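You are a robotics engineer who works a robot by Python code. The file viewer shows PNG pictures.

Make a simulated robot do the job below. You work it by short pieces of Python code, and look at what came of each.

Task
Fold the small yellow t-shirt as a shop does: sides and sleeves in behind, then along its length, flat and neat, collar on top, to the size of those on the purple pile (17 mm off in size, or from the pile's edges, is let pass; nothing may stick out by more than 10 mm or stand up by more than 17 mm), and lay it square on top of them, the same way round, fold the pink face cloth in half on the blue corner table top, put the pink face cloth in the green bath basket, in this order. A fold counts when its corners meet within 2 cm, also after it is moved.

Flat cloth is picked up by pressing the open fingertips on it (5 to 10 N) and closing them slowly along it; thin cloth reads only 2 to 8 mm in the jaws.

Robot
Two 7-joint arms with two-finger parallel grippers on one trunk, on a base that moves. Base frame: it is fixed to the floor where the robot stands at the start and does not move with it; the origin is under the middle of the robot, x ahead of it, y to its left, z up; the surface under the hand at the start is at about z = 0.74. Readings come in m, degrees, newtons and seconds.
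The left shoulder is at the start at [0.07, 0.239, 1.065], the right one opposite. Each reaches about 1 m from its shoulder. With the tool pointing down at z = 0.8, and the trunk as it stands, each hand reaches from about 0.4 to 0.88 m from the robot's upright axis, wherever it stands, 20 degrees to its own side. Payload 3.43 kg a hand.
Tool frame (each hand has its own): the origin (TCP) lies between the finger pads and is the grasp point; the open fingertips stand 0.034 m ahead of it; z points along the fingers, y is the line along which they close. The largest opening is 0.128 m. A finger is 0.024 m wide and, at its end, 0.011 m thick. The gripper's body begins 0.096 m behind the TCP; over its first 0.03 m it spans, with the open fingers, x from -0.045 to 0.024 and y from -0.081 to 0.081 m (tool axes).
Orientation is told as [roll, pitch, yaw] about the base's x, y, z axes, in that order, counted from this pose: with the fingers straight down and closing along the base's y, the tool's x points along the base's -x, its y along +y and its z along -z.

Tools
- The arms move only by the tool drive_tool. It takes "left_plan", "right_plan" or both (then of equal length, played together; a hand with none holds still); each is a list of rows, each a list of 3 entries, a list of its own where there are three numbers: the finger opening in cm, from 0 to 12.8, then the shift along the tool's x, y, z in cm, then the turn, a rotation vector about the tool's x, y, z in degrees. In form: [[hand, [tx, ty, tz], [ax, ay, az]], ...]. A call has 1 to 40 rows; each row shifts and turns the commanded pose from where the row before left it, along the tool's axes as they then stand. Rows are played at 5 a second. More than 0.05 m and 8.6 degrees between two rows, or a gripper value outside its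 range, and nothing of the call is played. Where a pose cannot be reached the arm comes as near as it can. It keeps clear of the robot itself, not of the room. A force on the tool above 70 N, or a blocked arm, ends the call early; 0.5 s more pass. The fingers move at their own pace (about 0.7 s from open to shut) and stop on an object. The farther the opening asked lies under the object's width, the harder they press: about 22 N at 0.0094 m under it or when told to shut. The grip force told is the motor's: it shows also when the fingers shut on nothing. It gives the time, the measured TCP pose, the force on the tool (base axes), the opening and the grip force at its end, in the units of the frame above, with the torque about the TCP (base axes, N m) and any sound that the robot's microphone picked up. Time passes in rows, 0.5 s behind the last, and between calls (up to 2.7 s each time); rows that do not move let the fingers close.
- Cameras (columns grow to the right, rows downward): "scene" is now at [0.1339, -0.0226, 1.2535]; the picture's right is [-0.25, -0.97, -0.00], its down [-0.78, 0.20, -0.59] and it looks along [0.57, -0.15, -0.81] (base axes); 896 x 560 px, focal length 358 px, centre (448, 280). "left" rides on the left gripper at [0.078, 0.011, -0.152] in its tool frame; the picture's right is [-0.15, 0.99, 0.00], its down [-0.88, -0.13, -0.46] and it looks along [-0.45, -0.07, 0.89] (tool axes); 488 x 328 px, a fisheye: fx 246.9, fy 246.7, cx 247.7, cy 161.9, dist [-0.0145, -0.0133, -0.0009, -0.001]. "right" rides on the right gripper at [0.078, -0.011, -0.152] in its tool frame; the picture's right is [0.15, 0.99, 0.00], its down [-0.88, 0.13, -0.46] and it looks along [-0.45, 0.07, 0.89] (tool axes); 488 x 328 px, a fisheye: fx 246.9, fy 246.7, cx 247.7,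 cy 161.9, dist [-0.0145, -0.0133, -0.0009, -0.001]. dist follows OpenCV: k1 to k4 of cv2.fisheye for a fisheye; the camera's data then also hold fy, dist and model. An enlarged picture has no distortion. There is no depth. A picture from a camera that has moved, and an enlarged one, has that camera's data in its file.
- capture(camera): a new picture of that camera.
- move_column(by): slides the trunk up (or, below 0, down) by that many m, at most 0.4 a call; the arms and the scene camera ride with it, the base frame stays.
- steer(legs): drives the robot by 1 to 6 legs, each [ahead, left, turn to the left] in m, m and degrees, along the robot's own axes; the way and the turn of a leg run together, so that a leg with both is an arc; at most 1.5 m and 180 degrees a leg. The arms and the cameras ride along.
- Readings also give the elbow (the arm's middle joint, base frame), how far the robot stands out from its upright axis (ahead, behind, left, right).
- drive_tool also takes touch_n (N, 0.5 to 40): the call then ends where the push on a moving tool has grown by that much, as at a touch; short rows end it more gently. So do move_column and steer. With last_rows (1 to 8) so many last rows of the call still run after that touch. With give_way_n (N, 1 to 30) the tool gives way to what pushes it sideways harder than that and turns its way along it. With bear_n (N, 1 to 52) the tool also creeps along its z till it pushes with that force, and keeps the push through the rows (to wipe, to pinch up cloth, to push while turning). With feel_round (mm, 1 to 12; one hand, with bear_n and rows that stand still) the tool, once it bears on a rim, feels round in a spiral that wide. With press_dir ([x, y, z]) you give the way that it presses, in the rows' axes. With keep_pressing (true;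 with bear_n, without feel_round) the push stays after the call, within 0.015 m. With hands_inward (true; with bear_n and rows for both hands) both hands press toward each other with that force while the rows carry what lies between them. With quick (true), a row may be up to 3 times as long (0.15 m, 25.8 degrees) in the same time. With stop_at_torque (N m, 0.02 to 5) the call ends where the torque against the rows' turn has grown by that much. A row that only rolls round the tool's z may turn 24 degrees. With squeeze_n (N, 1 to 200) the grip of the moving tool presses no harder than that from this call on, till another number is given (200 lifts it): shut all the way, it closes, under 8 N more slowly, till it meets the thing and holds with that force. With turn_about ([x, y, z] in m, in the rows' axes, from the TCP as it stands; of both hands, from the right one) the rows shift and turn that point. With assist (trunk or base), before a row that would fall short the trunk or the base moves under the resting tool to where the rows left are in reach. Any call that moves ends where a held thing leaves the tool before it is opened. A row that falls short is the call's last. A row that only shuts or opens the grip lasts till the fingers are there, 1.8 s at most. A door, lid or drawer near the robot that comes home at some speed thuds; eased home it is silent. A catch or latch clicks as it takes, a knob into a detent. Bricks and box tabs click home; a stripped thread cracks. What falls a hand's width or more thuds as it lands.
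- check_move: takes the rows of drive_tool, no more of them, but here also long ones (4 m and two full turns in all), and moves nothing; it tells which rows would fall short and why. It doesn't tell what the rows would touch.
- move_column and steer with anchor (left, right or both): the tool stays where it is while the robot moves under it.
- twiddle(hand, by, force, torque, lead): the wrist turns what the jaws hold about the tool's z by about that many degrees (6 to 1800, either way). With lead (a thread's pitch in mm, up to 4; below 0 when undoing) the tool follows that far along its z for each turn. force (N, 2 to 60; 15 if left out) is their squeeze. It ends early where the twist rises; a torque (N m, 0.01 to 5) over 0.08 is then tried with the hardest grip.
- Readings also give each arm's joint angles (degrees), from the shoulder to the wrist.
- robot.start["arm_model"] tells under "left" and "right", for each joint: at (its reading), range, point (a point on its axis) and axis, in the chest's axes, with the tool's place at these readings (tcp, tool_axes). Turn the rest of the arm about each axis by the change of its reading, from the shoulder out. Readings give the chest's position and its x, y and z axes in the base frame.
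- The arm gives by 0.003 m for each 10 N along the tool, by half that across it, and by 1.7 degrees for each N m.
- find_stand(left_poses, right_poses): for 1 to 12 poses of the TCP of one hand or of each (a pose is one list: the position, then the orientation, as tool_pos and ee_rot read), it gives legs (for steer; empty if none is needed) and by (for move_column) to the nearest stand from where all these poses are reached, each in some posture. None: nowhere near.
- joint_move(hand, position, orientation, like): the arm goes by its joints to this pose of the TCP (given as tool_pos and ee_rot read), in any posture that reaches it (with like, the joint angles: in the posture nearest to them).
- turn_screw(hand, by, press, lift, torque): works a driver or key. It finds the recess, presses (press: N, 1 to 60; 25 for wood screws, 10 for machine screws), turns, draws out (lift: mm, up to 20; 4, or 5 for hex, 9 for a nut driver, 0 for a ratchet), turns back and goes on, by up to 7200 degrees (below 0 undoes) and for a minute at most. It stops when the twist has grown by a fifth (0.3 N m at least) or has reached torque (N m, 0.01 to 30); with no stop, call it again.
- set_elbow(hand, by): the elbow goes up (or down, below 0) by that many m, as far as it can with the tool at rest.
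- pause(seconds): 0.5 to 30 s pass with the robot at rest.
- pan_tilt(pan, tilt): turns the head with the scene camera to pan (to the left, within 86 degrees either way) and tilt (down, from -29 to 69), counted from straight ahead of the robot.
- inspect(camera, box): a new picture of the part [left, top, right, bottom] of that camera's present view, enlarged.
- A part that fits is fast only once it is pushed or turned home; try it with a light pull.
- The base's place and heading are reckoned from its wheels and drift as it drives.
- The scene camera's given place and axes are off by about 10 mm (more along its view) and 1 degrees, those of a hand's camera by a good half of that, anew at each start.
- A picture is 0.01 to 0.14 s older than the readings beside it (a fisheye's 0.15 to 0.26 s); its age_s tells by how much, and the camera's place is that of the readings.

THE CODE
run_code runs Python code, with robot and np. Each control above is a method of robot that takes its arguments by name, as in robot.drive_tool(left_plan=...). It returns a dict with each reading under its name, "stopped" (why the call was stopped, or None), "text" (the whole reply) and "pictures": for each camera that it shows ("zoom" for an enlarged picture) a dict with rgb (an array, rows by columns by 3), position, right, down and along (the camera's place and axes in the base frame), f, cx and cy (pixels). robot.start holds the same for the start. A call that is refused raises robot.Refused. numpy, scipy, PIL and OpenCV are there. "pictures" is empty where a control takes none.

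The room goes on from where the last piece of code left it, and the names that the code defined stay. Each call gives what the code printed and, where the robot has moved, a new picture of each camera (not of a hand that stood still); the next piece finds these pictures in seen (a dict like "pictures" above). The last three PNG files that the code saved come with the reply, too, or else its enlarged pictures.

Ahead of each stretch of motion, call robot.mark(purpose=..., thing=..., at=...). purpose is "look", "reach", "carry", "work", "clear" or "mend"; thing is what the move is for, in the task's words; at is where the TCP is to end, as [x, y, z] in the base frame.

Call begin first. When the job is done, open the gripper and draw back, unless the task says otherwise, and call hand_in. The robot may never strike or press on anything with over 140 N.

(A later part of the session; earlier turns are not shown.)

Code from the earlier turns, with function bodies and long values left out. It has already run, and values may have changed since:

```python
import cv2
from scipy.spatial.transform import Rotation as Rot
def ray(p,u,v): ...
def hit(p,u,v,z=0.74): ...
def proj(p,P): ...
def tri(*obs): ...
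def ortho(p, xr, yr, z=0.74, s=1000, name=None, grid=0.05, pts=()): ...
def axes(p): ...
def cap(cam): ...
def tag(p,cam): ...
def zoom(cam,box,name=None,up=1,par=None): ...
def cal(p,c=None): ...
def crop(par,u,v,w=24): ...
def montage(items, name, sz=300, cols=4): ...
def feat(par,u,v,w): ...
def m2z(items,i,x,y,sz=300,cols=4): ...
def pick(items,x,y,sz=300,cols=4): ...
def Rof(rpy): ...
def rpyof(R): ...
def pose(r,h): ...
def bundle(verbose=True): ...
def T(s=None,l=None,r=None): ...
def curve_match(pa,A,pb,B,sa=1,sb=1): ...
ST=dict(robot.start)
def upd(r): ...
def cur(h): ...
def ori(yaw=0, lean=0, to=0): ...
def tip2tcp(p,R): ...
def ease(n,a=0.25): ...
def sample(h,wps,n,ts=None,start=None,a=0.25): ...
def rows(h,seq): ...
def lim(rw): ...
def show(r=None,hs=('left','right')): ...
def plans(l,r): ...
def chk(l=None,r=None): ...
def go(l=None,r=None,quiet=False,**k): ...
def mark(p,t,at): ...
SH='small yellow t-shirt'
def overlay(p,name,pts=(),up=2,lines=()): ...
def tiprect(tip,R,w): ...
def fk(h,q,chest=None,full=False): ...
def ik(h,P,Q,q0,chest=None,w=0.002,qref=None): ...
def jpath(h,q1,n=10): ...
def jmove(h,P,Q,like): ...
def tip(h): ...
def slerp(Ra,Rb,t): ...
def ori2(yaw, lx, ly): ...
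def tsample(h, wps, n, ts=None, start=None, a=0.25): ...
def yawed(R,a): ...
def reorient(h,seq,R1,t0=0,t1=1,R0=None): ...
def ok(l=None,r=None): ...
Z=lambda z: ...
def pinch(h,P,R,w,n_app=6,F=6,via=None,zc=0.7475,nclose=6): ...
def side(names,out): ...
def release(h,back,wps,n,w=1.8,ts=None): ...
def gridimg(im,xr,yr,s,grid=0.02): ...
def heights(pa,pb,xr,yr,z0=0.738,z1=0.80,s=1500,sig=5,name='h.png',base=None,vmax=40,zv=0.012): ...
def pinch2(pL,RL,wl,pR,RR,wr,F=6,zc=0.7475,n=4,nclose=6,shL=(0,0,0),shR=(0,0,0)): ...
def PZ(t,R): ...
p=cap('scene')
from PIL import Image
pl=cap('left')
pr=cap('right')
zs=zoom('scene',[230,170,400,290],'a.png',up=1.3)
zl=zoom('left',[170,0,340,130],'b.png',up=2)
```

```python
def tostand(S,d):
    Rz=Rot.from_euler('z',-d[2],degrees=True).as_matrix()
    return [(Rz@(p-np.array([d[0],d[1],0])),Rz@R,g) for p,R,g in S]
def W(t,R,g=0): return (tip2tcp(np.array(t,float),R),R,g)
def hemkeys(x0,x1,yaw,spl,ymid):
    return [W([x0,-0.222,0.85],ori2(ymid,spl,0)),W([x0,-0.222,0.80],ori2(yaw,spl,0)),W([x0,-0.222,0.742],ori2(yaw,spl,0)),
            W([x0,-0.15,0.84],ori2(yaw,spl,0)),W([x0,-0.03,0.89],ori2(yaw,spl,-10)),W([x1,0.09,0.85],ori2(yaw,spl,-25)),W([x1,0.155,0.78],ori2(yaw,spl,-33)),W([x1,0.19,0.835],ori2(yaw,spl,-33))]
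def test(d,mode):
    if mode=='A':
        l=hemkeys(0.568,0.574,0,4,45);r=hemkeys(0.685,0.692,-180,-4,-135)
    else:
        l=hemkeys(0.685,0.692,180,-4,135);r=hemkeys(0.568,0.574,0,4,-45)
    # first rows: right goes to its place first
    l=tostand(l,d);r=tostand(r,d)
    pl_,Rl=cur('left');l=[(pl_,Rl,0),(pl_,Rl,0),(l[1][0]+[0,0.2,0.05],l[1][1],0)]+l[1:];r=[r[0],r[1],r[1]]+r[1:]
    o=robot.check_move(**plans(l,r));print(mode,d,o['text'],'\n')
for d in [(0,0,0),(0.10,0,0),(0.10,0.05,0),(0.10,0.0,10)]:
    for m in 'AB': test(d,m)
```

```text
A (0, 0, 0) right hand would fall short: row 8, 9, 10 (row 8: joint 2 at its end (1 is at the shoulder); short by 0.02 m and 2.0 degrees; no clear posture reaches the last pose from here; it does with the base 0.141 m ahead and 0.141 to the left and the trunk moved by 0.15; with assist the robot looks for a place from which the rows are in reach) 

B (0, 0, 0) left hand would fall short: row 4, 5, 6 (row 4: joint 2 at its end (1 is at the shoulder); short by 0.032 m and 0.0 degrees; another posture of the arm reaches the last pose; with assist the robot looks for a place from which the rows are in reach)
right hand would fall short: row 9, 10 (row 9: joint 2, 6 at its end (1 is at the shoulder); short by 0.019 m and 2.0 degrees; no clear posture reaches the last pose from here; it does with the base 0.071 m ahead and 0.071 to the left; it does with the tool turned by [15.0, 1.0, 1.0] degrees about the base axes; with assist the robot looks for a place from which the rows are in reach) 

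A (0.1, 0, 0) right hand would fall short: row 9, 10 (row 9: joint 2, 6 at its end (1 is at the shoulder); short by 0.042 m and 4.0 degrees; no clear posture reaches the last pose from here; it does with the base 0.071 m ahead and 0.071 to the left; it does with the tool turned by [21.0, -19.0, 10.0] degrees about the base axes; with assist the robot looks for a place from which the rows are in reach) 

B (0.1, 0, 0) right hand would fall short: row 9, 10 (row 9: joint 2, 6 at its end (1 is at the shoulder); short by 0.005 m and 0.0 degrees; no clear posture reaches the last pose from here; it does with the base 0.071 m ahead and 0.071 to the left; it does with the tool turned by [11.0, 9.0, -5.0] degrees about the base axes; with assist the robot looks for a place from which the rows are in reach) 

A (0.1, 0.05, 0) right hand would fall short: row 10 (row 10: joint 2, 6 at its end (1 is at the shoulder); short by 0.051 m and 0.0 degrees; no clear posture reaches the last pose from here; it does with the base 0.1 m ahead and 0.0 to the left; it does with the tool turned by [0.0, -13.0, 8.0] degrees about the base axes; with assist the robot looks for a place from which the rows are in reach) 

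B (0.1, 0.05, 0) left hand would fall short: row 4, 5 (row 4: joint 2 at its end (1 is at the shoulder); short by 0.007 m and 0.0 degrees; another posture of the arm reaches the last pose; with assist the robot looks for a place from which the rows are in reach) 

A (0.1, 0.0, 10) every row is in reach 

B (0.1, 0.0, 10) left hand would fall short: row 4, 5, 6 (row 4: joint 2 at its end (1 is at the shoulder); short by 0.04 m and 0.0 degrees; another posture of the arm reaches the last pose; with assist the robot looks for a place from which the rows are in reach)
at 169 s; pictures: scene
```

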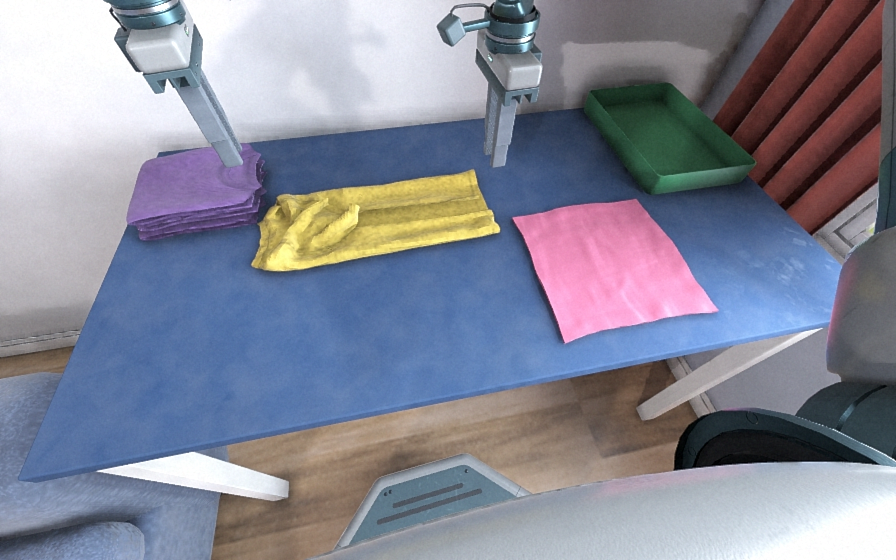

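```python
pc=cal(p)
for nm,(u,v,z) in {'legFL':(287,490,0),'legFR':(642,414,0),'rug edge':(218,540,0),'base front L':(383,476,0.2),'base front R':(465,455,0.2),'base side L':(340,543,0.2),'chair arm':(145,535,0.55),'chair arm .45':(145,535,0.45)}.items():
    print(nm,np.round(hit(pc,u,v,z),3))
def pilekeys(yaw):
    return [W([0.635,0.05,0.88],ori2(yaw,0,0)),W([0.635,-0.01,0.742],ori2(yaw,0,0)),W([0.65,0.1,0.93],ori2(yaw,0,0)),W([0.775,0.12,1.02],ori2(yaw,0,0)),W([0.775,0.28,0.92],ori2(yaw,0,-30)),W([0.775,0.38,0.81],ori2(yaw,0,-55)),W([0.775,0.43,0.845],ori2(yaw,0,-55))]
for d in [(0.10,0,10),(0.12,0,10),(0.12,0,7),(0.13,0.0,12),(0.11,0,13),(0.14,0,8)]:
    test(d,'A')
    l=tostand(pilekeys(0),d)
    print('  pile',robot.check_move(**plans(l,None))['text'],'\n')
```

```text
legFL [0.347 0.411 0.   ]
legFR [ 0.272 -0.738  0.   ]
rug edge [0.271 0.598 0.   ]
base front L [0.282 0.105 0.2  ]
base front R [ 0.275 -0.112  0.2  ]
base side L [0.17  0.223 0.2  ]
chair arm [0.245 0.433 0.55 ]
chair arm .45 [0.262 0.499 0.45 ]
A (0.1, 0, 10) every row is in reach 

  pile left hand would fall short: row 6, 7 (row 6: joint 7 at its end (1 is at the shoulder); short by 0.031 m and 5.0 degrees; another posture of the arm reaches the last pose; with assist the robot looks for a place from which the rows are in reach) 

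A (0.12, 0, 10) every row is in reach 

  pile left hand would fall short: row 6, 7 (row 6: joint 7 at its end (1 is at the shoulder); short by 0.015 m and 2.0 degrees; another posture of the arm reaches the last pose; with assist the robot looks for a place from which the rows are in reach) 

A (0.12, 0, 7) right hand would fall short: row 10 (row 10: joint 2, 6 at its end (1 is at the shoulder); short by 0.022 m and 0.0 degrees; no clear posture reaches the last pose from here; it does with the base 0.1 m ahead and 0.0 to the left; it does with the tool turned by [-2.0, -12.0, 8.0] degrees about the base axes; with assist the robot looks for a place from which the rows are in reach) 

  pile left hand would fall short: row 6, 7 (row 6: joint 7 at its end (1 is at the shoulder); short by 0.005 m and 1.0 degrees; another posture of the arm reaches the last pose; with assist the robot looks for a place from which the rows are in reach) 

A (0.13, 0.0, 12) left hand would fall short: row 4, 5 (row 4: joint 2 at its end (1 is at the shoulder); short by 0.016 m and 0.0 degrees; another posture of the arm reaches the last pose; with assist the robot looks for a place from which the rows are in reach) 

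  pile left hand would fall short: row 6, 7 (row 6: joint 7 at its end (1 is at the shoulder); short by 0.014 m and 2.0 degrees; another posture of the arm reaches the last pose; with assist the robot looks for a place from which the rows are in reach) 

A (0.11, 0, 13) left hand would fall short: row 4, 5 (row 4: joint 2 at its end (1 is at the shoulder); short by 0.023 m and 0.0 degrees; another posture of the arm reaches the last pose; with assist the robot looks for a place from which the rows are in reach) 

  pile left hand would fall short: row 6, 7 (row 6: joint 7 at its end (1 is at the shoulder); short by 0.034 m and 5.0 degrees; another posture of the arm reaches the last pose; with assist the robot looks for a place from which the rows are in reach) 

A (0.14, 0, 8) every row is in reach 

  pile left hand would fall short: row 7 (row 7: joint 6, 7 at its end (1 is at the shoulder); short by 0.021 m and 0.0 degrees; another posture of the arm reaches the last pose; with assist the robot looks for a place from which the rows are in reach)
at 169 s; pictures: scene
```

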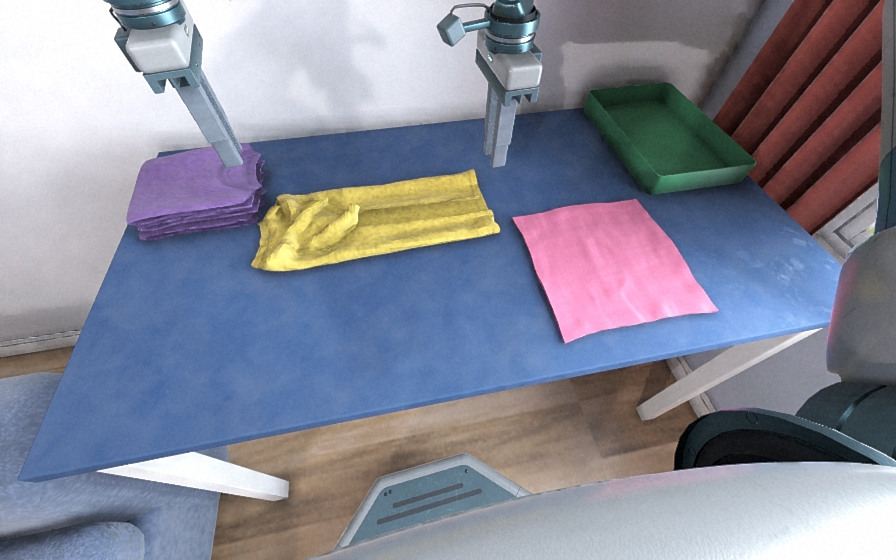

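```python
def tostand(S,d):
    Rz=Rot.from_euler('z',-d[2],degrees=True).as_matrix();dz=d[3] if len(d)>3 else 0
    return [(Rz@(p-np.array([d[0],d[1],dz])),Rz@R,g) for p,R,g in S]
def pilekeys(yaw,L):
    return [W([0.635,0.05,0.88],ori2(yaw,0,0)),W([0.635,-0.01,0.742],ori2(yaw,0,0)),W([0.65,0.1,0.93],ori2(yaw,0,0)),W([0.775,0.12,1.02],ori2(yaw,0,0)),W([0.775,0.28,0.92],ori2(yaw,0,-30)),W([0.775,0.385,0.81],ori2(yaw,0,-L)),W([0.775,0.42,0.84],ori2(yaw,0,-L))]
def short(t):
    import re
    return ' | '.join(re.sub(r';[^;]*$','',x.split('; no clear')[0].split('; another')[0]) if 'short' in x else x for x in t.split('\n'))
def test(d):
    l=hemkeys(0.568,0.574,0,4,45);r=hemkeys(0.685,0.692,-180,-4,-135)
    l=tostand(l,d);r=tostand(r,d)
    pl_,Rl=cur('left');l=[(pl_,Rl,0),(pl_,Rl,0),(l[1][0]+[0,0.2,0.05],l[1][1],0)]+l[1:];r=[r[0],r[1],r[1]]+r[1:]
    return robot.check_move(**plans(l,r))['text']
for d in [(0.12,0,9,0),(0.12,0,9,-0.06),(0.12,0,9,0.06),(0.12,0.03,7,0),(0.12,0.05,5,0),(0.12,0.07,3,0),(0.12,0.09,0,0),(0.12,0.07,3,-0.06)]:
    print(d,test(d)[:150].replace('\n',' | '))
    for L in (45,55):
        print('     pile',L,robot.check_move(**plans(tostand(pilekeys(0,L),d),None))['text'][:130])
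```

```text
(0.12, 0, 9, 0) every row is in reach
     pile 45 left hand would fall short: row 7 (row 7: joint 7 at its end (1 is at the shoulder); short by 0.022 m and 0.0 degrees; another pos
     pile 55 left hand would fall short: row 6, 7 (row 6: joint 7 at its end (1 is at the shoulder); short by 0.015 m and 2.0 degrees; another 
(0.12, 0, 9, -0.06) every row is in reach
     pile 45 every row is in reach
     pile 55 left hand would fall short: row 7 (row 7: joint 6, 7 at its end (1 is at the shoulder); short by 0.008 m and 0.0 degrees; another 
(0.12, 0, 9, 0.06) every row is in reach
     pile 45 left hand would fall short: row 6, 7 (row 6: joint 7 at its end (1 is at the shoulder); short by 0.019 m and 2.0 degrees; another 
     pile 55 left hand would fall short: row 6, 7 (row 6: joint 7 at its end (1 is at the shoulder); short by 0.04 m and 6.0 degrees; another p
(0.12, 0.03, 7, 0) left hand would fall short: row 4, 5 (row 4: joint 2 at its end (1 is at the shoulder); short by 0.007 m and 0.0 degrees; another posture of the arm r
     pile 45 every row is in reach
     pile 55 every row is in reach
(0.12, 0.05, 5, 0) left hand would fall short: row 4, 5 (row 4: joint 2 at its end (1 is at the shoulder); short by 0.012 m and 0.0 degrees; another posture of the arm r
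     pile 45 every row is in reach
     pile 55 every row is in reach
(0.12, 0.07, 3, 0) left hand would fall short: row 4, 5 (row 4: joint 2 at its end (1 is at the shoulder); short by 0.016 m and 0.0 degrees; another posture of the arm r
     pile 45 every row is in reach
     pile 55 every row is in reach
(0.12, 0.09, 0, 0) left hand would fall short: row 4, 5 (row 4: joint 2 at its end (1 is at the shoulder); short by 0.013 m and 0.0 degrees; another posture of the arm r
     pile 45 every row is in reach
     pile 55 every row is in reach
(0.12, 0.07, 3, -0.06) left hand would fall short: row 4, 5 (row 4: joint 2 at its end (1 is at the shoulder); short by 0.016 m and 0.0 degrees; another posture of the arm r
     pile 45 every row is in reach
     pile 55 every row is in reach
at 169 s; pictures: scene
```

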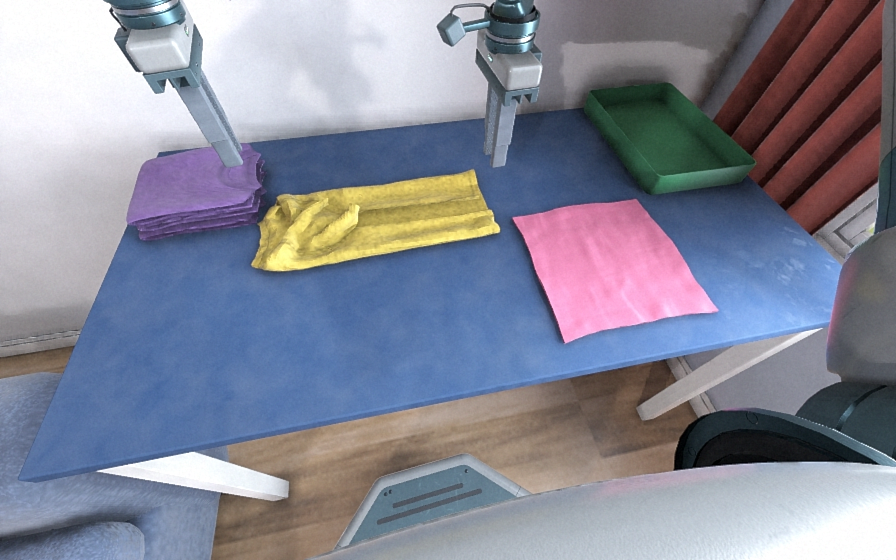

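```python
p_before=p;pl_before=pl;pr_before=pr
mark('reach',SH,[0.62,-0.235,0.884])
o=upd(robot.steer(legs=[[0.12,0.0,8.0]],anchor='both'))
print(o['text'][:1500])
p=cap('scene');pl=cap('left');pr=cap('right')
A=ortho(cal(p_before),(0.25,0.95),(-0.55,0.47),0.745,700);B=ortho(cal(p),(0.25,0.95),(-0.55,0.47),0.745,700)
Image.fromarray(np.hstack([A,B])).save('a.png')
```

```text
time: 172.2
left_tool_pos: [0.6547, 0.1707, 0.9342]
left_ee_rot: [0.2, 0.0, 95.2]
left_contact_force: [0.2, 0.0, -0.3]
left_ft_torque: [0.01, 0.03, 0.02]
left_gripper_width: 0.024
left_grasp_force: 0.1
left_joint angles: [105.1, 27.7, -93.3, 106.8, -76.2, 89.8, -14.4]
left_elbow: [0.508, 0.478, 1.166]
right_tool_pos: [0.6216, -0.2339, 0.8836]
right_ee_rot: [0.0, 0.0, -89.6]
right_contact_force: [0.4, 0.6, -0.3]
right_ft_torque: [-0.11, 0.08, 0.0]
right_gripper_width: 0.0248
right_grasp_force: 0.1
right_joint angles: [125.3, 58.4, -124.2, 128.9, -78.2, 76.6, -18.4]
right_elbow: [0.484, -0.536, 1.193]
trunk travel left (down, up): [-0.545, 0.395]
robot x, y, heading: [0.1241, 0.0086, 8.1]
stands out: [0.62, 0.3, 0.47, 0.67]
chest position: [0.1243, 0.0069, 1.0647]
chest axes: [[0.9897, 0.1434, -0.0039], [-0.1434, 0.9897, 0.0009], [0.004, -0.0004, 1.0]]
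head pan, tilt: [-14.6, 53.8]
at 172 s; pictures: scene, a.png
```

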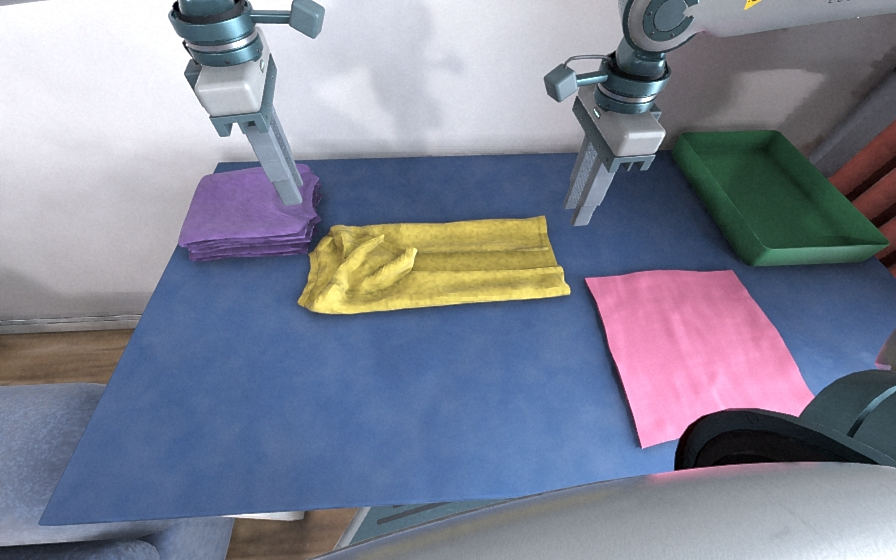

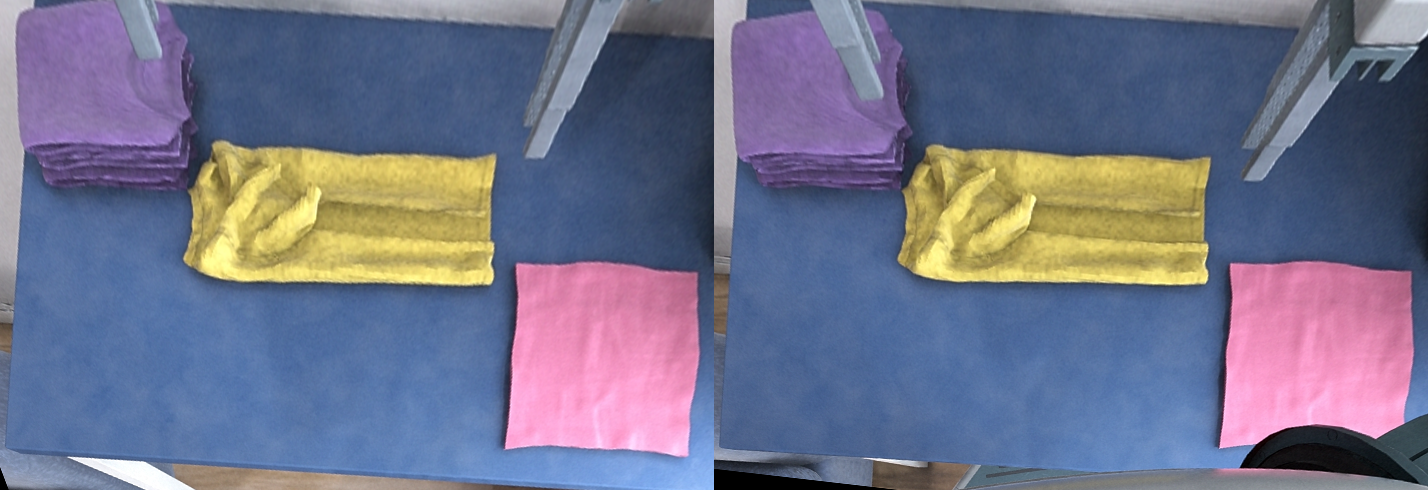

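```python
for nm,a,b in (('left',pl_before,pl),('right',pr_before,pr),('scene',p_before,p)):
    xr,yr={'left':((0.53,0.74),(0.05,0.22)),'right':((0.5,0.74),(-0.3,-0.12)),'scene':((0.33,0.6),(-0.5,-0.15))}[nm]
    A=ortho(cal(a),xr,yr,0.746,2000).astype(np.float32)[...,0];B=ortho(cal(b),xr,yr,0.746,2000).astype(np.float32)[...,0]
    w=cv2.createHanningWindow(A.shape[::-1],cv2.CV_32F)
    (du,dv),c=cv2.phaseCorrelate(A,B,w);print(nm,'shift x %.1f y %.1f mm'%(-dv/2,-du/2),round(c,2))
zr=zoom('right',[165,0,365,145],par=pr)
zs=zoom('scene',[500,195,610,310],par=p)
ortho(cal(zr),(0.52,0.74),(-0.28,-0.16),0.746,4000,'a.png',0.01)
ortho(cal(zs),(0.52,0.74),(-0.28,-0.16),0.746,4000,'b.png',0.01)
Image.fromarray(np.hstack([np.array(Image.open('a.png')),np.array(Image.open('b.png'))])).save('a.png')
zs2=zoom('scene',[290,205,450,325],'b.png',up=1.2,par=p)
heights(cal(zs2),cal(zl),(0.53,0.74),(-0.01,0.22),name='c.png');
```

```text
left shift x 0.2 y -0.7 mm 0.55
right shift x 1.3 y 0.8 mm 0.5
scene shift x 0.5 y -0.2 mm 0.37
at 172 s; pictures: a.png, b.png, c.png
```

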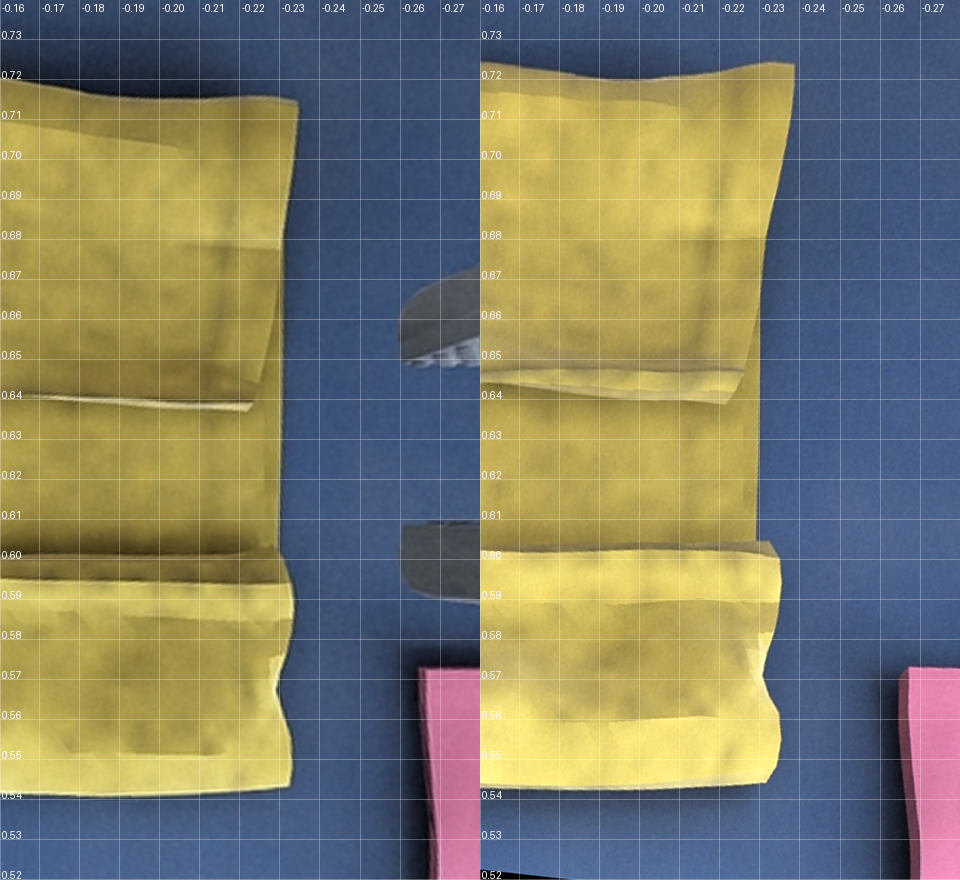

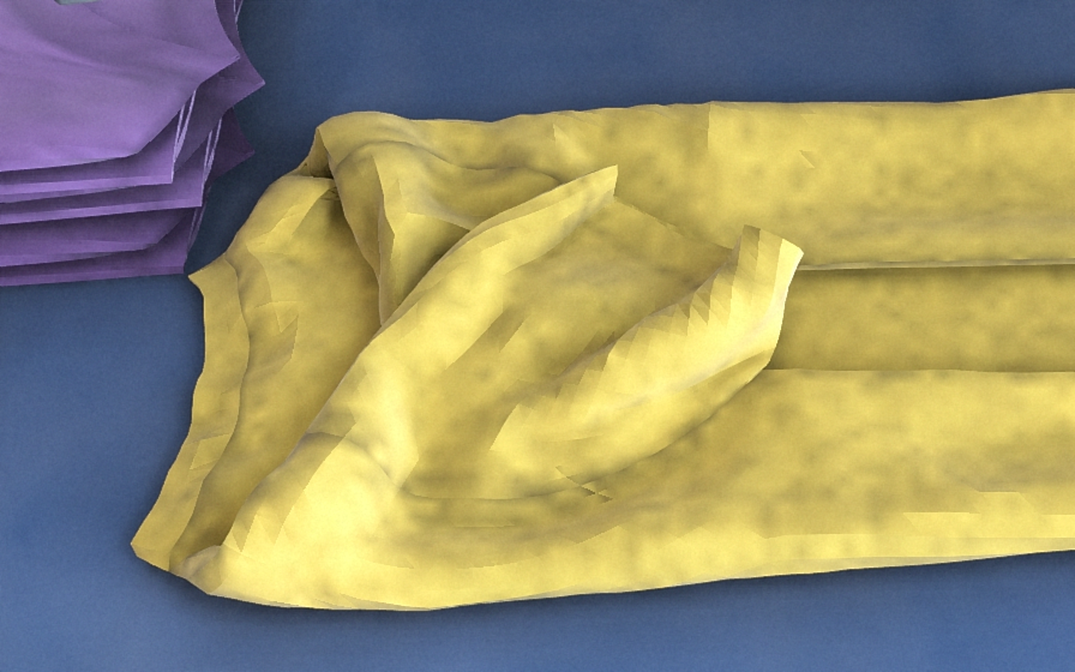

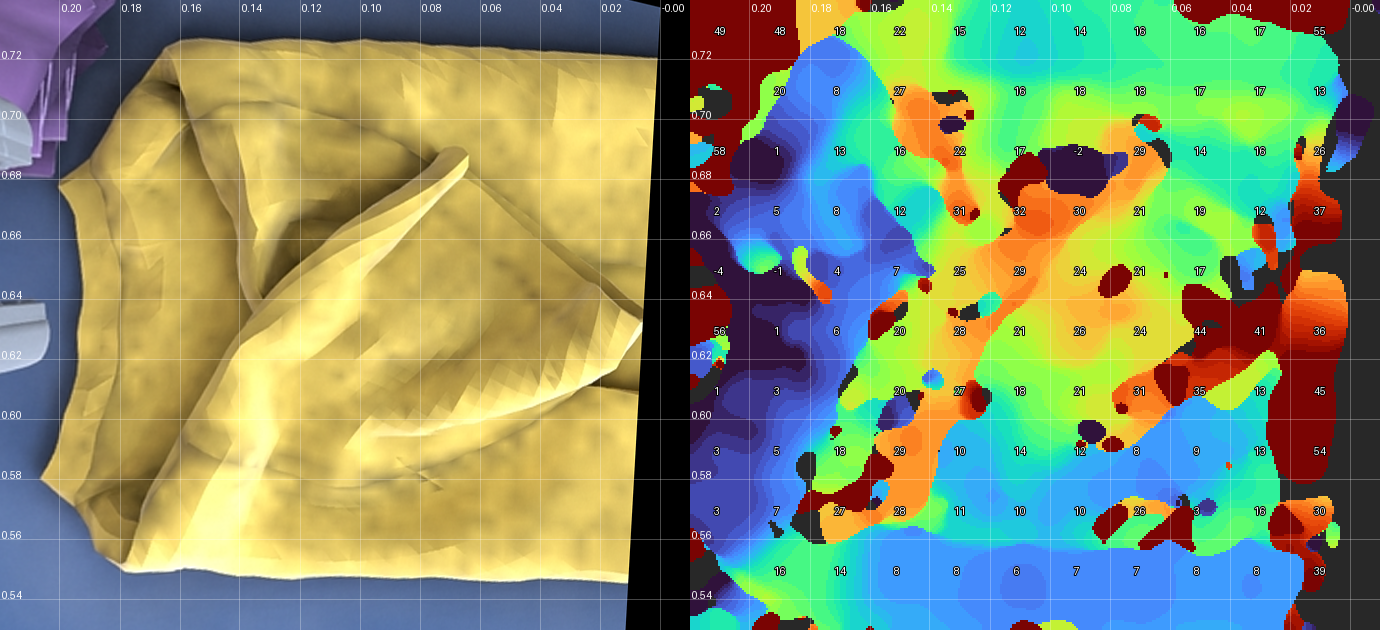

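```python
RF=ori2(-180,-4,0);RN=ori2(0,4,0)
Rp=ori(30)
l=tsample('left',[([0.625,0.052,0.81],Rp,2.6),([0.622,0.046,0.764],Rp,2.6)],15,ts=[0.8,1])
r=tsample('right',[([0.687,-0.224,0.80],RF,2.8)],15)
if ok(l,r):
    mark('work',SH,[0.622,0.046,0.79])
    go(l=l,r=r)
    pp,Q=cur('left')
    go(l=[(pp,Q,2.6)]*3,bear_n=5);print(tip('left'))
    zoom('scene',[290,205,450,325],'a.png',up=1.2)
```

```text
{'left_plan': (np.float64(1.8), np.float64(6.63)), 'right_plan': (np.float64(0.69), np.float64(7.36))} every row is in reach
left [0.6227, 0.0471, 0.7981] [0.2, 0.0, 30.1] w 0.024 g 0.0 F [-0.3, -0.4, 0.3] q [92.0, 12.9, -97.0, 107.9, -90.3, 83.4, -63.3]
right [0.6898, -0.2228, 0.8346] [0.2, -3.8, -180.0] w 0.0278 g 0.0 F [-0.2, 0.2, -0.5] q [116.0, 51.5, -124.5, 114.1, -77.2, 73.3, 63.4]
t 176.4 chest [0.1248, 0.0066, 1.0653]
left [0.6226, 0.0469, 0.7936] [0.2, 0.0, 30.1] w 0.024 g 0.1 F [-0.1, -0.3, 0.6] q [91.6, 12.9, -97.2, 107.8, -90.7, 83.1, -63.3]
t 177.4 chest [0.1248, 0.0065, 1.0653]
[0.6225 0.047  0.7596]
at 178 s; pictures: scene, right, left, a.png
```

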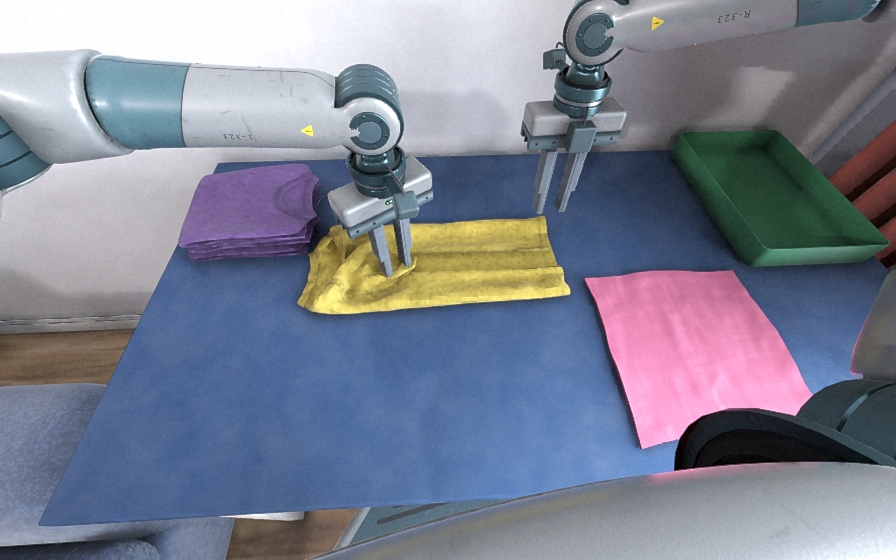

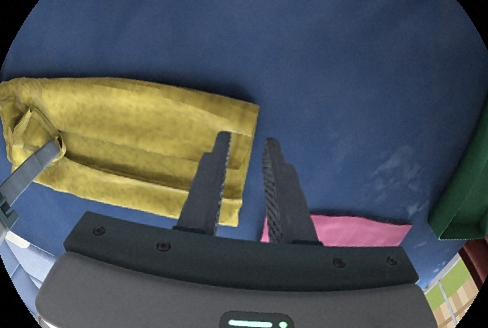

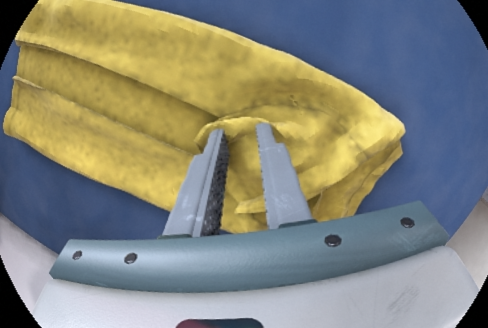

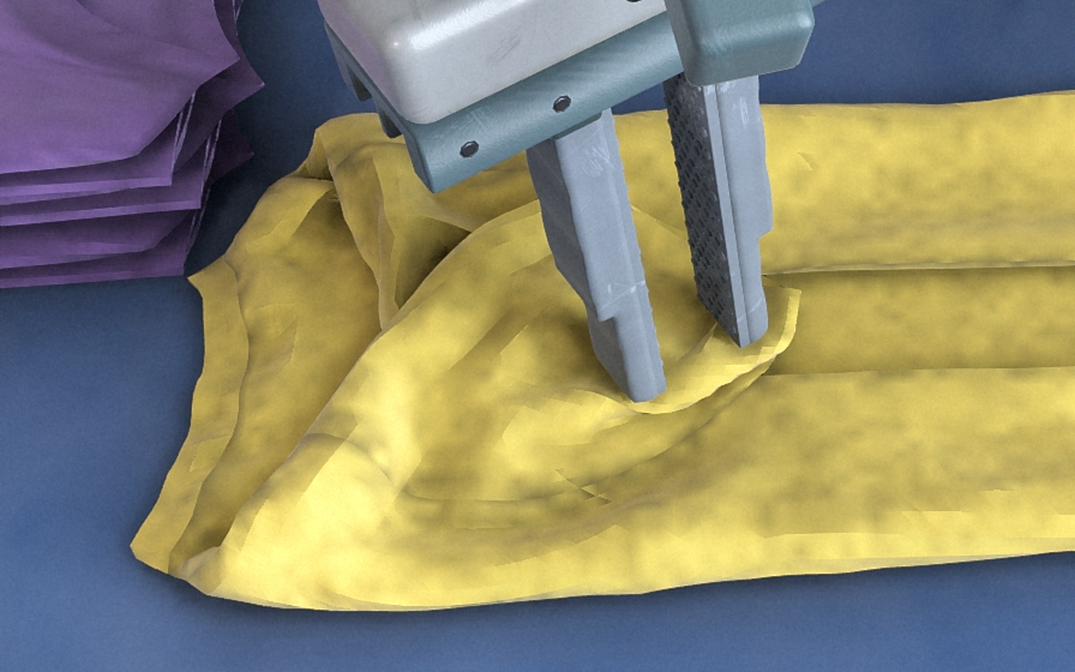

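```python
pp,Q=cur('left')
go(l=[(pp-Z(0.005),Q,2.6),(pp-Z(0.010),Q,2.6)]+[(pp-Z(0.011),Q,2.6)]*3,bear_n=5);print(tip('left'))
l=tsample('left',[([0.62,0.035,0.80],ori(28),2.6),([0.585,-0.12,0.815],ori2(10,3,0),2.8),([0.570,-0.222,0.785],RN,2.8)],12)
if ok(l):
    mark('reach',SH,[0.568,-0.222,0.78])
    go(l=l)
    zs2=zoom('scene',[290,205,450,325],'a.png',up=1.2)
    pl=cap('left');pr=cap('right')
```

```text
left [0.6228, 0.0468, 0.781] [0.3, -0.1, 30.1] w 0.024 g 0.0 F [-0.2, 0.2, 3.6] q [90.6, 12.7, -98.0, 107.5, -92.1, 82.5, -63.2]
t 181.5 chest [0.1246, 0.0065, 1.0653]
[0.6228 0.047  0.747 ]
{'left_plan': (np.float64(3.91), np.float64(3.74))} every row is in reach
left [0.5662, -0.2217, 0.8188] [-0.2, -4.0, 0.0] w 0.027 g 0.0 F [-0.1, -0.4, 0.2] q [93.5, -22.4, -94.4, 84.5, -90.5, 85.0, -81.3]
t 184.4 chest [0.1246, 0.0051, 1.0653]
at 184 s; pictures: scene, left, a.png
```

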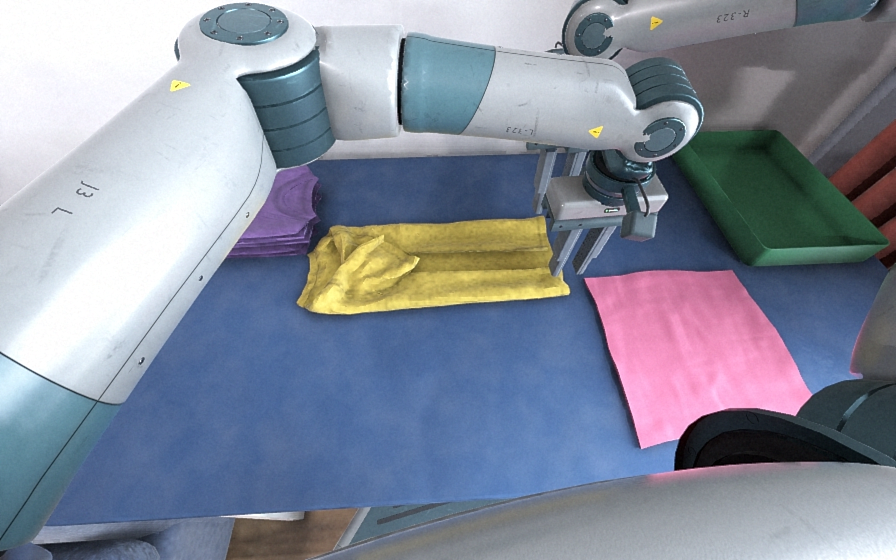

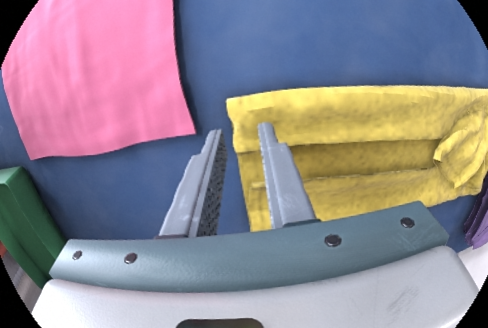

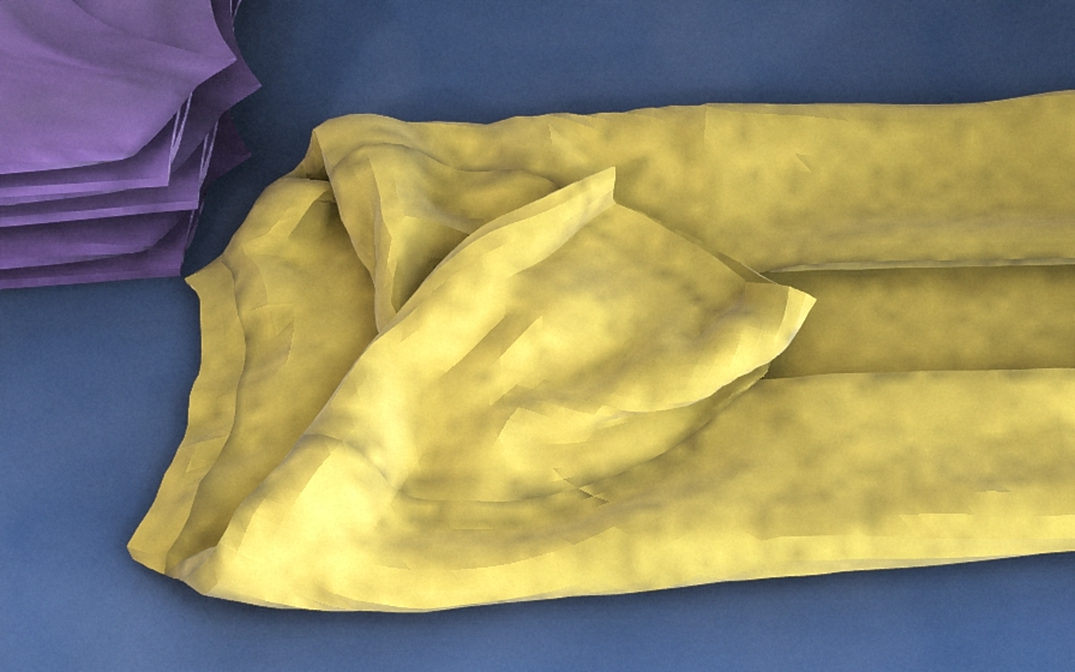

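```python
RN=ori2(0,3,3.5);RF=ori2(-180,-3,3.5)
pL=np.array([0.570,-0.2215,0.745]);pR=np.array([0.686,-0.220,0.745])
zl=zoom('left',[185,70,315,190],par=pl);zr=zoom('right',[190,85,310,200],par=pr)
overlay(cal(zl),'a.png',[],lines=tiprect(pL,RN,2.8));overlay(cal(zr),'b.png',[],lines=tiprect(pR,RF,2.8))
l=tsample('left',[(pL-Z(0.004),RN,2.8)],3);r=tsample('right',[(pR-Z(0.004),RF,2.8)],3)
def hemfold(x0,x1,y0,y1,yaw,spl,zend,start=None,h=None,n=24,L=33):
    wps=[([x0,y0+0.018,0.785],ori2(yaw,spl,2),0),([x0,y0+0.075,0.845],ori2(yaw,spl,0),0),([(x0+x1)/2,-0.03,0.885],ori2(yaw,spl,-10),0),([x1,0.075,0.86],ori2(yaw,spl,-24),0),([x1,y1-0.022,0.812],ori2(yaw,spl,-L+1),0),([x1,y1,zend],ori2(yaw,spl,-L),0)]
    return tsample(h,wps,n,start=start)
l2=hemfold(0.570,0.576,-0.215,0.155,0,3,0.78,l[-1],'left');r2=hemfold(0.686,0.693,-0.215,0.150,-180,-3,0.78,r[-1],'right')
ok(l+l2,r+r2)
```

```text
{'left_plan': (np.float64(2.67), np.float64(3.11)), 'right_plan': (np.float64(2.66), np.float64(3.08))} left hand would fall short: row 2, 3 (row 2: joint 2 at its end (1 is at the shoulder); short by 0.006 m and 1.0 degrees; another posture of the arm reaches the last pose; with assist the robot looks for a place from which the rows are in reach)
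at 184 s; pictures: scene, a.png, b.png
```

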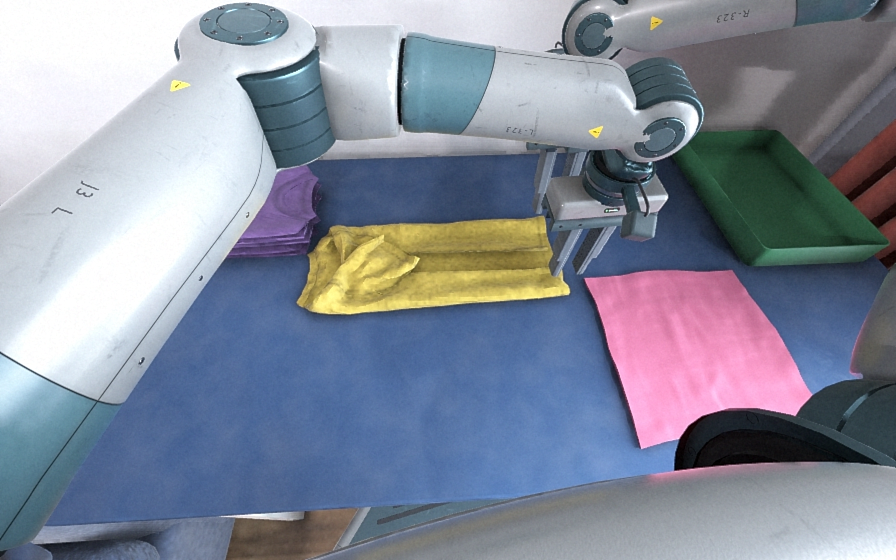

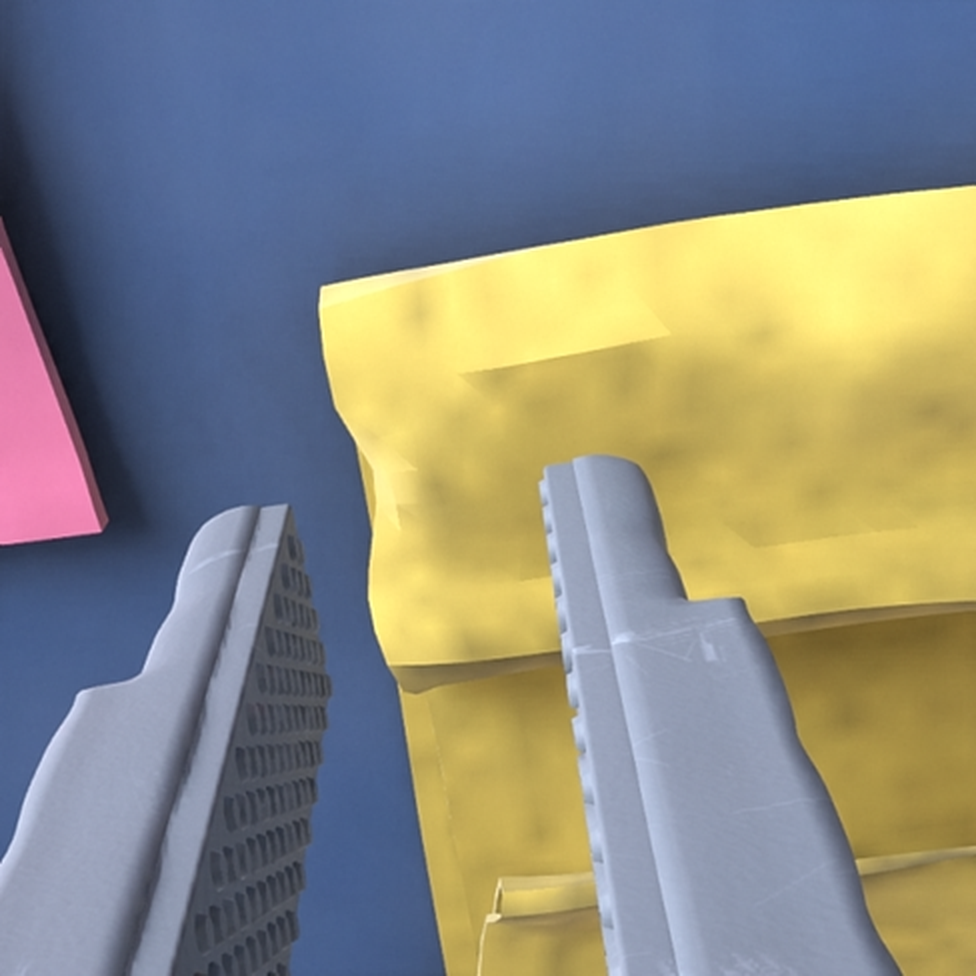

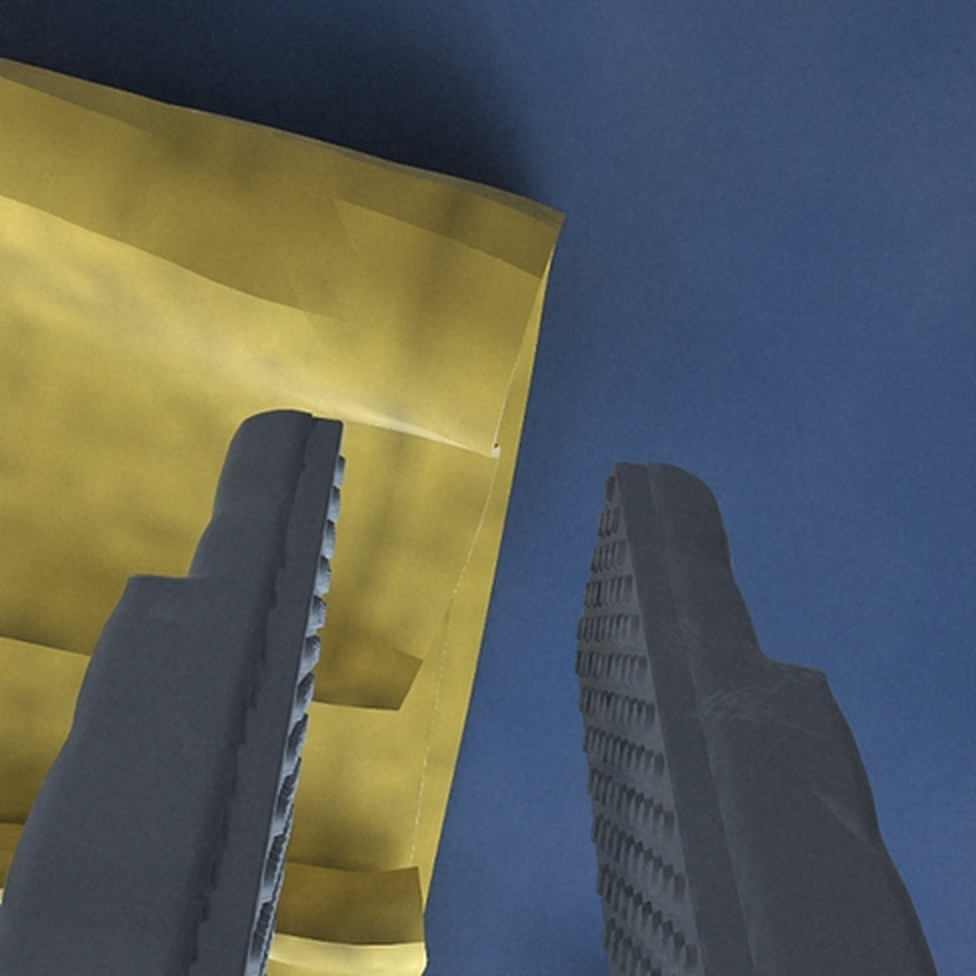

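```python
for spl,ly in [(3,2),(2,2),(1,2.5),(0,3),(0,2),(1,1.5)]:
    RN=ori2(0,spl,ly)
    l=tsample('left',[(pL-Z(0.004),RN,2.8)],3);r=tsample('right',[(pR-Z(0.004),RF,2.8)],3)
    print(spl,ly,end=' ');ok(l,r)
overlay(zl,'a.png',[],up=1.5,lines=tiprect(pL-Z(0.002),RN,0.028));overlay(zr,'b.png',[],up=1.5,lines=tiprect(pR-Z(0.002),RF,0.028))
```

```text
3 2 {'left_plan': (np.float64(1.79), np.float64(0.98)), 'right_plan': (np.float64(2.44), np.float64(1.54))} every row is in reach
2 2 {'left_plan': (np.float64(1.79), np.float64(1.21)), 'right_plan': (np.float64(2.44), np.float64(1.54))} every row is in reach
1 2.5 {'left_plan': (np.float64(1.79), np.float64(1.64)), 'right_plan': (np.float64(2.44), np.float64(1.54))} every row is in reach
0 3 {'left_plan': (np.float64(1.79), np.float64(2.08)), 'right_plan': (np.float64(2.44), np.float64(1.54))} left hand would fall short: row 3 (row 3: joint 2 at its end (1 is at the shoulder); short by 0.013 m and 2.0 degrees; no clear posture reaches the last pose from here; it does with the base -0.071 m ahead and -0.071 to the left; it does with the tool turned by [-15.0, 0.0, 0.0] degrees about the base axes; with assist the robot looks for a place from which the rows are in reach)
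0 2 {'left_plan': (np.float64(1.79), np.float64(1.86)), 'right_plan': (np.float64(2.44), np.float64(1.54))} every row is in reach
1 1.5 {'left_plan': (np.float64(1.79), np.float64(1.4)), 'right_plan': (np.float64(2.44), np.float64(1.54))} every row is in reach
at 184 s; pictures: scene, a.png, b.png
```

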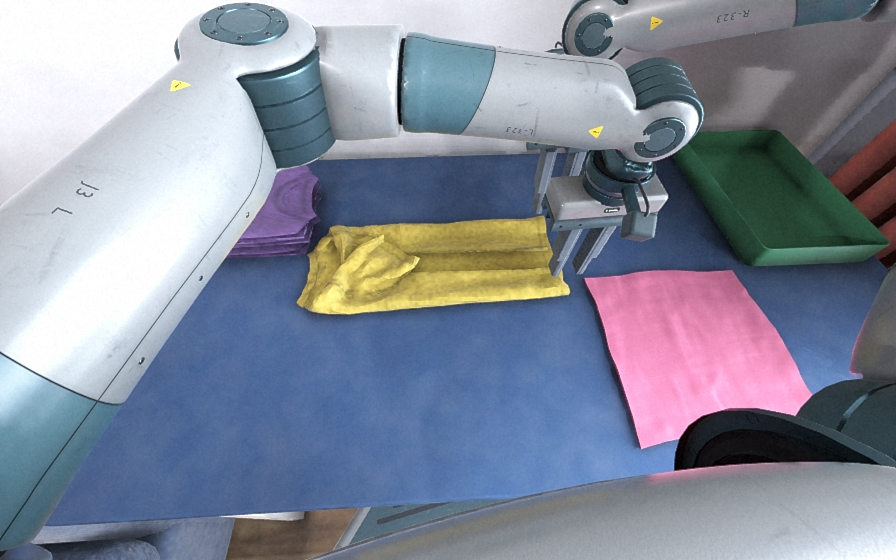

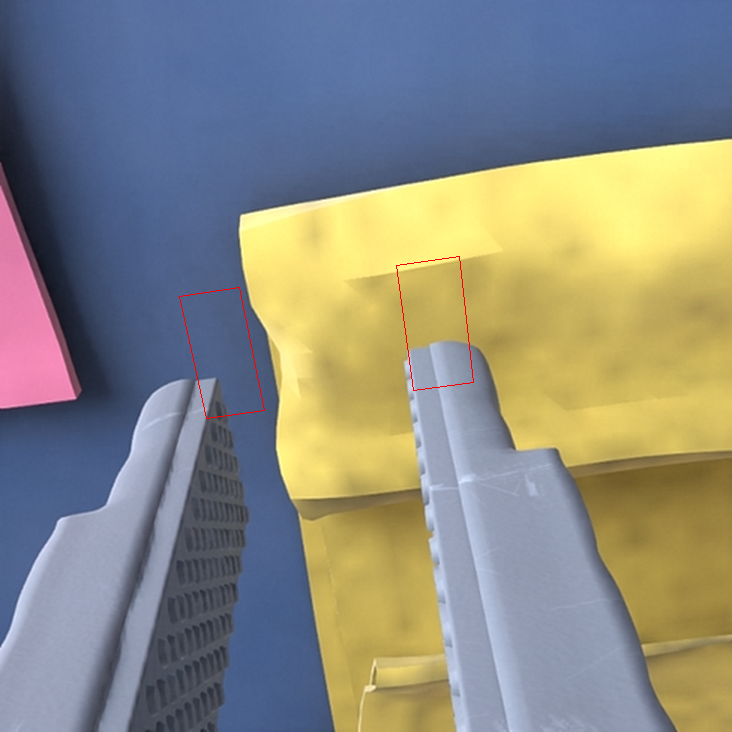

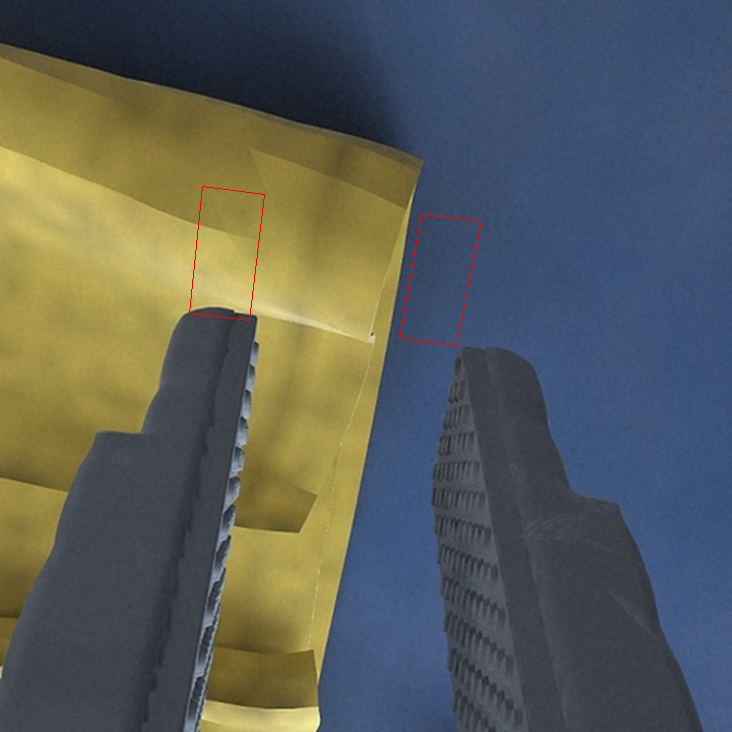

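```python
RN=ori2(0,2,2);RF=ori2(-180,-3,3)
mark('reach',SH,[0.57,-0.215,0.777])
o=pinch2([0.570,-0.2213],RN,2.8,[0.686,-0.2205],RF,2.8,F=6,zc=0.7470,n=5,nclose=7,shL=(0,0.007,0),shR=(0,0.007,0))
zoom('left',[185,70,315,190],'a.png',up=1.5);zoom('right',[180,75,310,195],'b.png',up=1.5);zoom('scene',[490,195,610,310],'c.png',up=1.2);
```

```text
left [0.5689, -0.215, 0.7784] [1.9, -1.9, -0.2] w 0.0035 g 22.2 F [-0.7, -1.2, 5.2] q [83.0, -22.4, -91.5, 81.6, -98.5, 92.1, -84.4]
right [0.687, -0.2155, 0.7782] [-3.1, -2.9, 179.8] w 0.0045 g 5.4 F [1.1, -0.7, 5.1] q [108.3, 52.6, -123.4, 114.6, -83.4, 67.0, 65.2]
t 188.7 chest [0.1238, 0.0053, 1.0661]
tips [ 0.57   -0.2139  0.7444] [ 0.6853 -0.2137  0.7443]
at 189 s; pictures: scene, right, left, a.png, b.png, c.png
```

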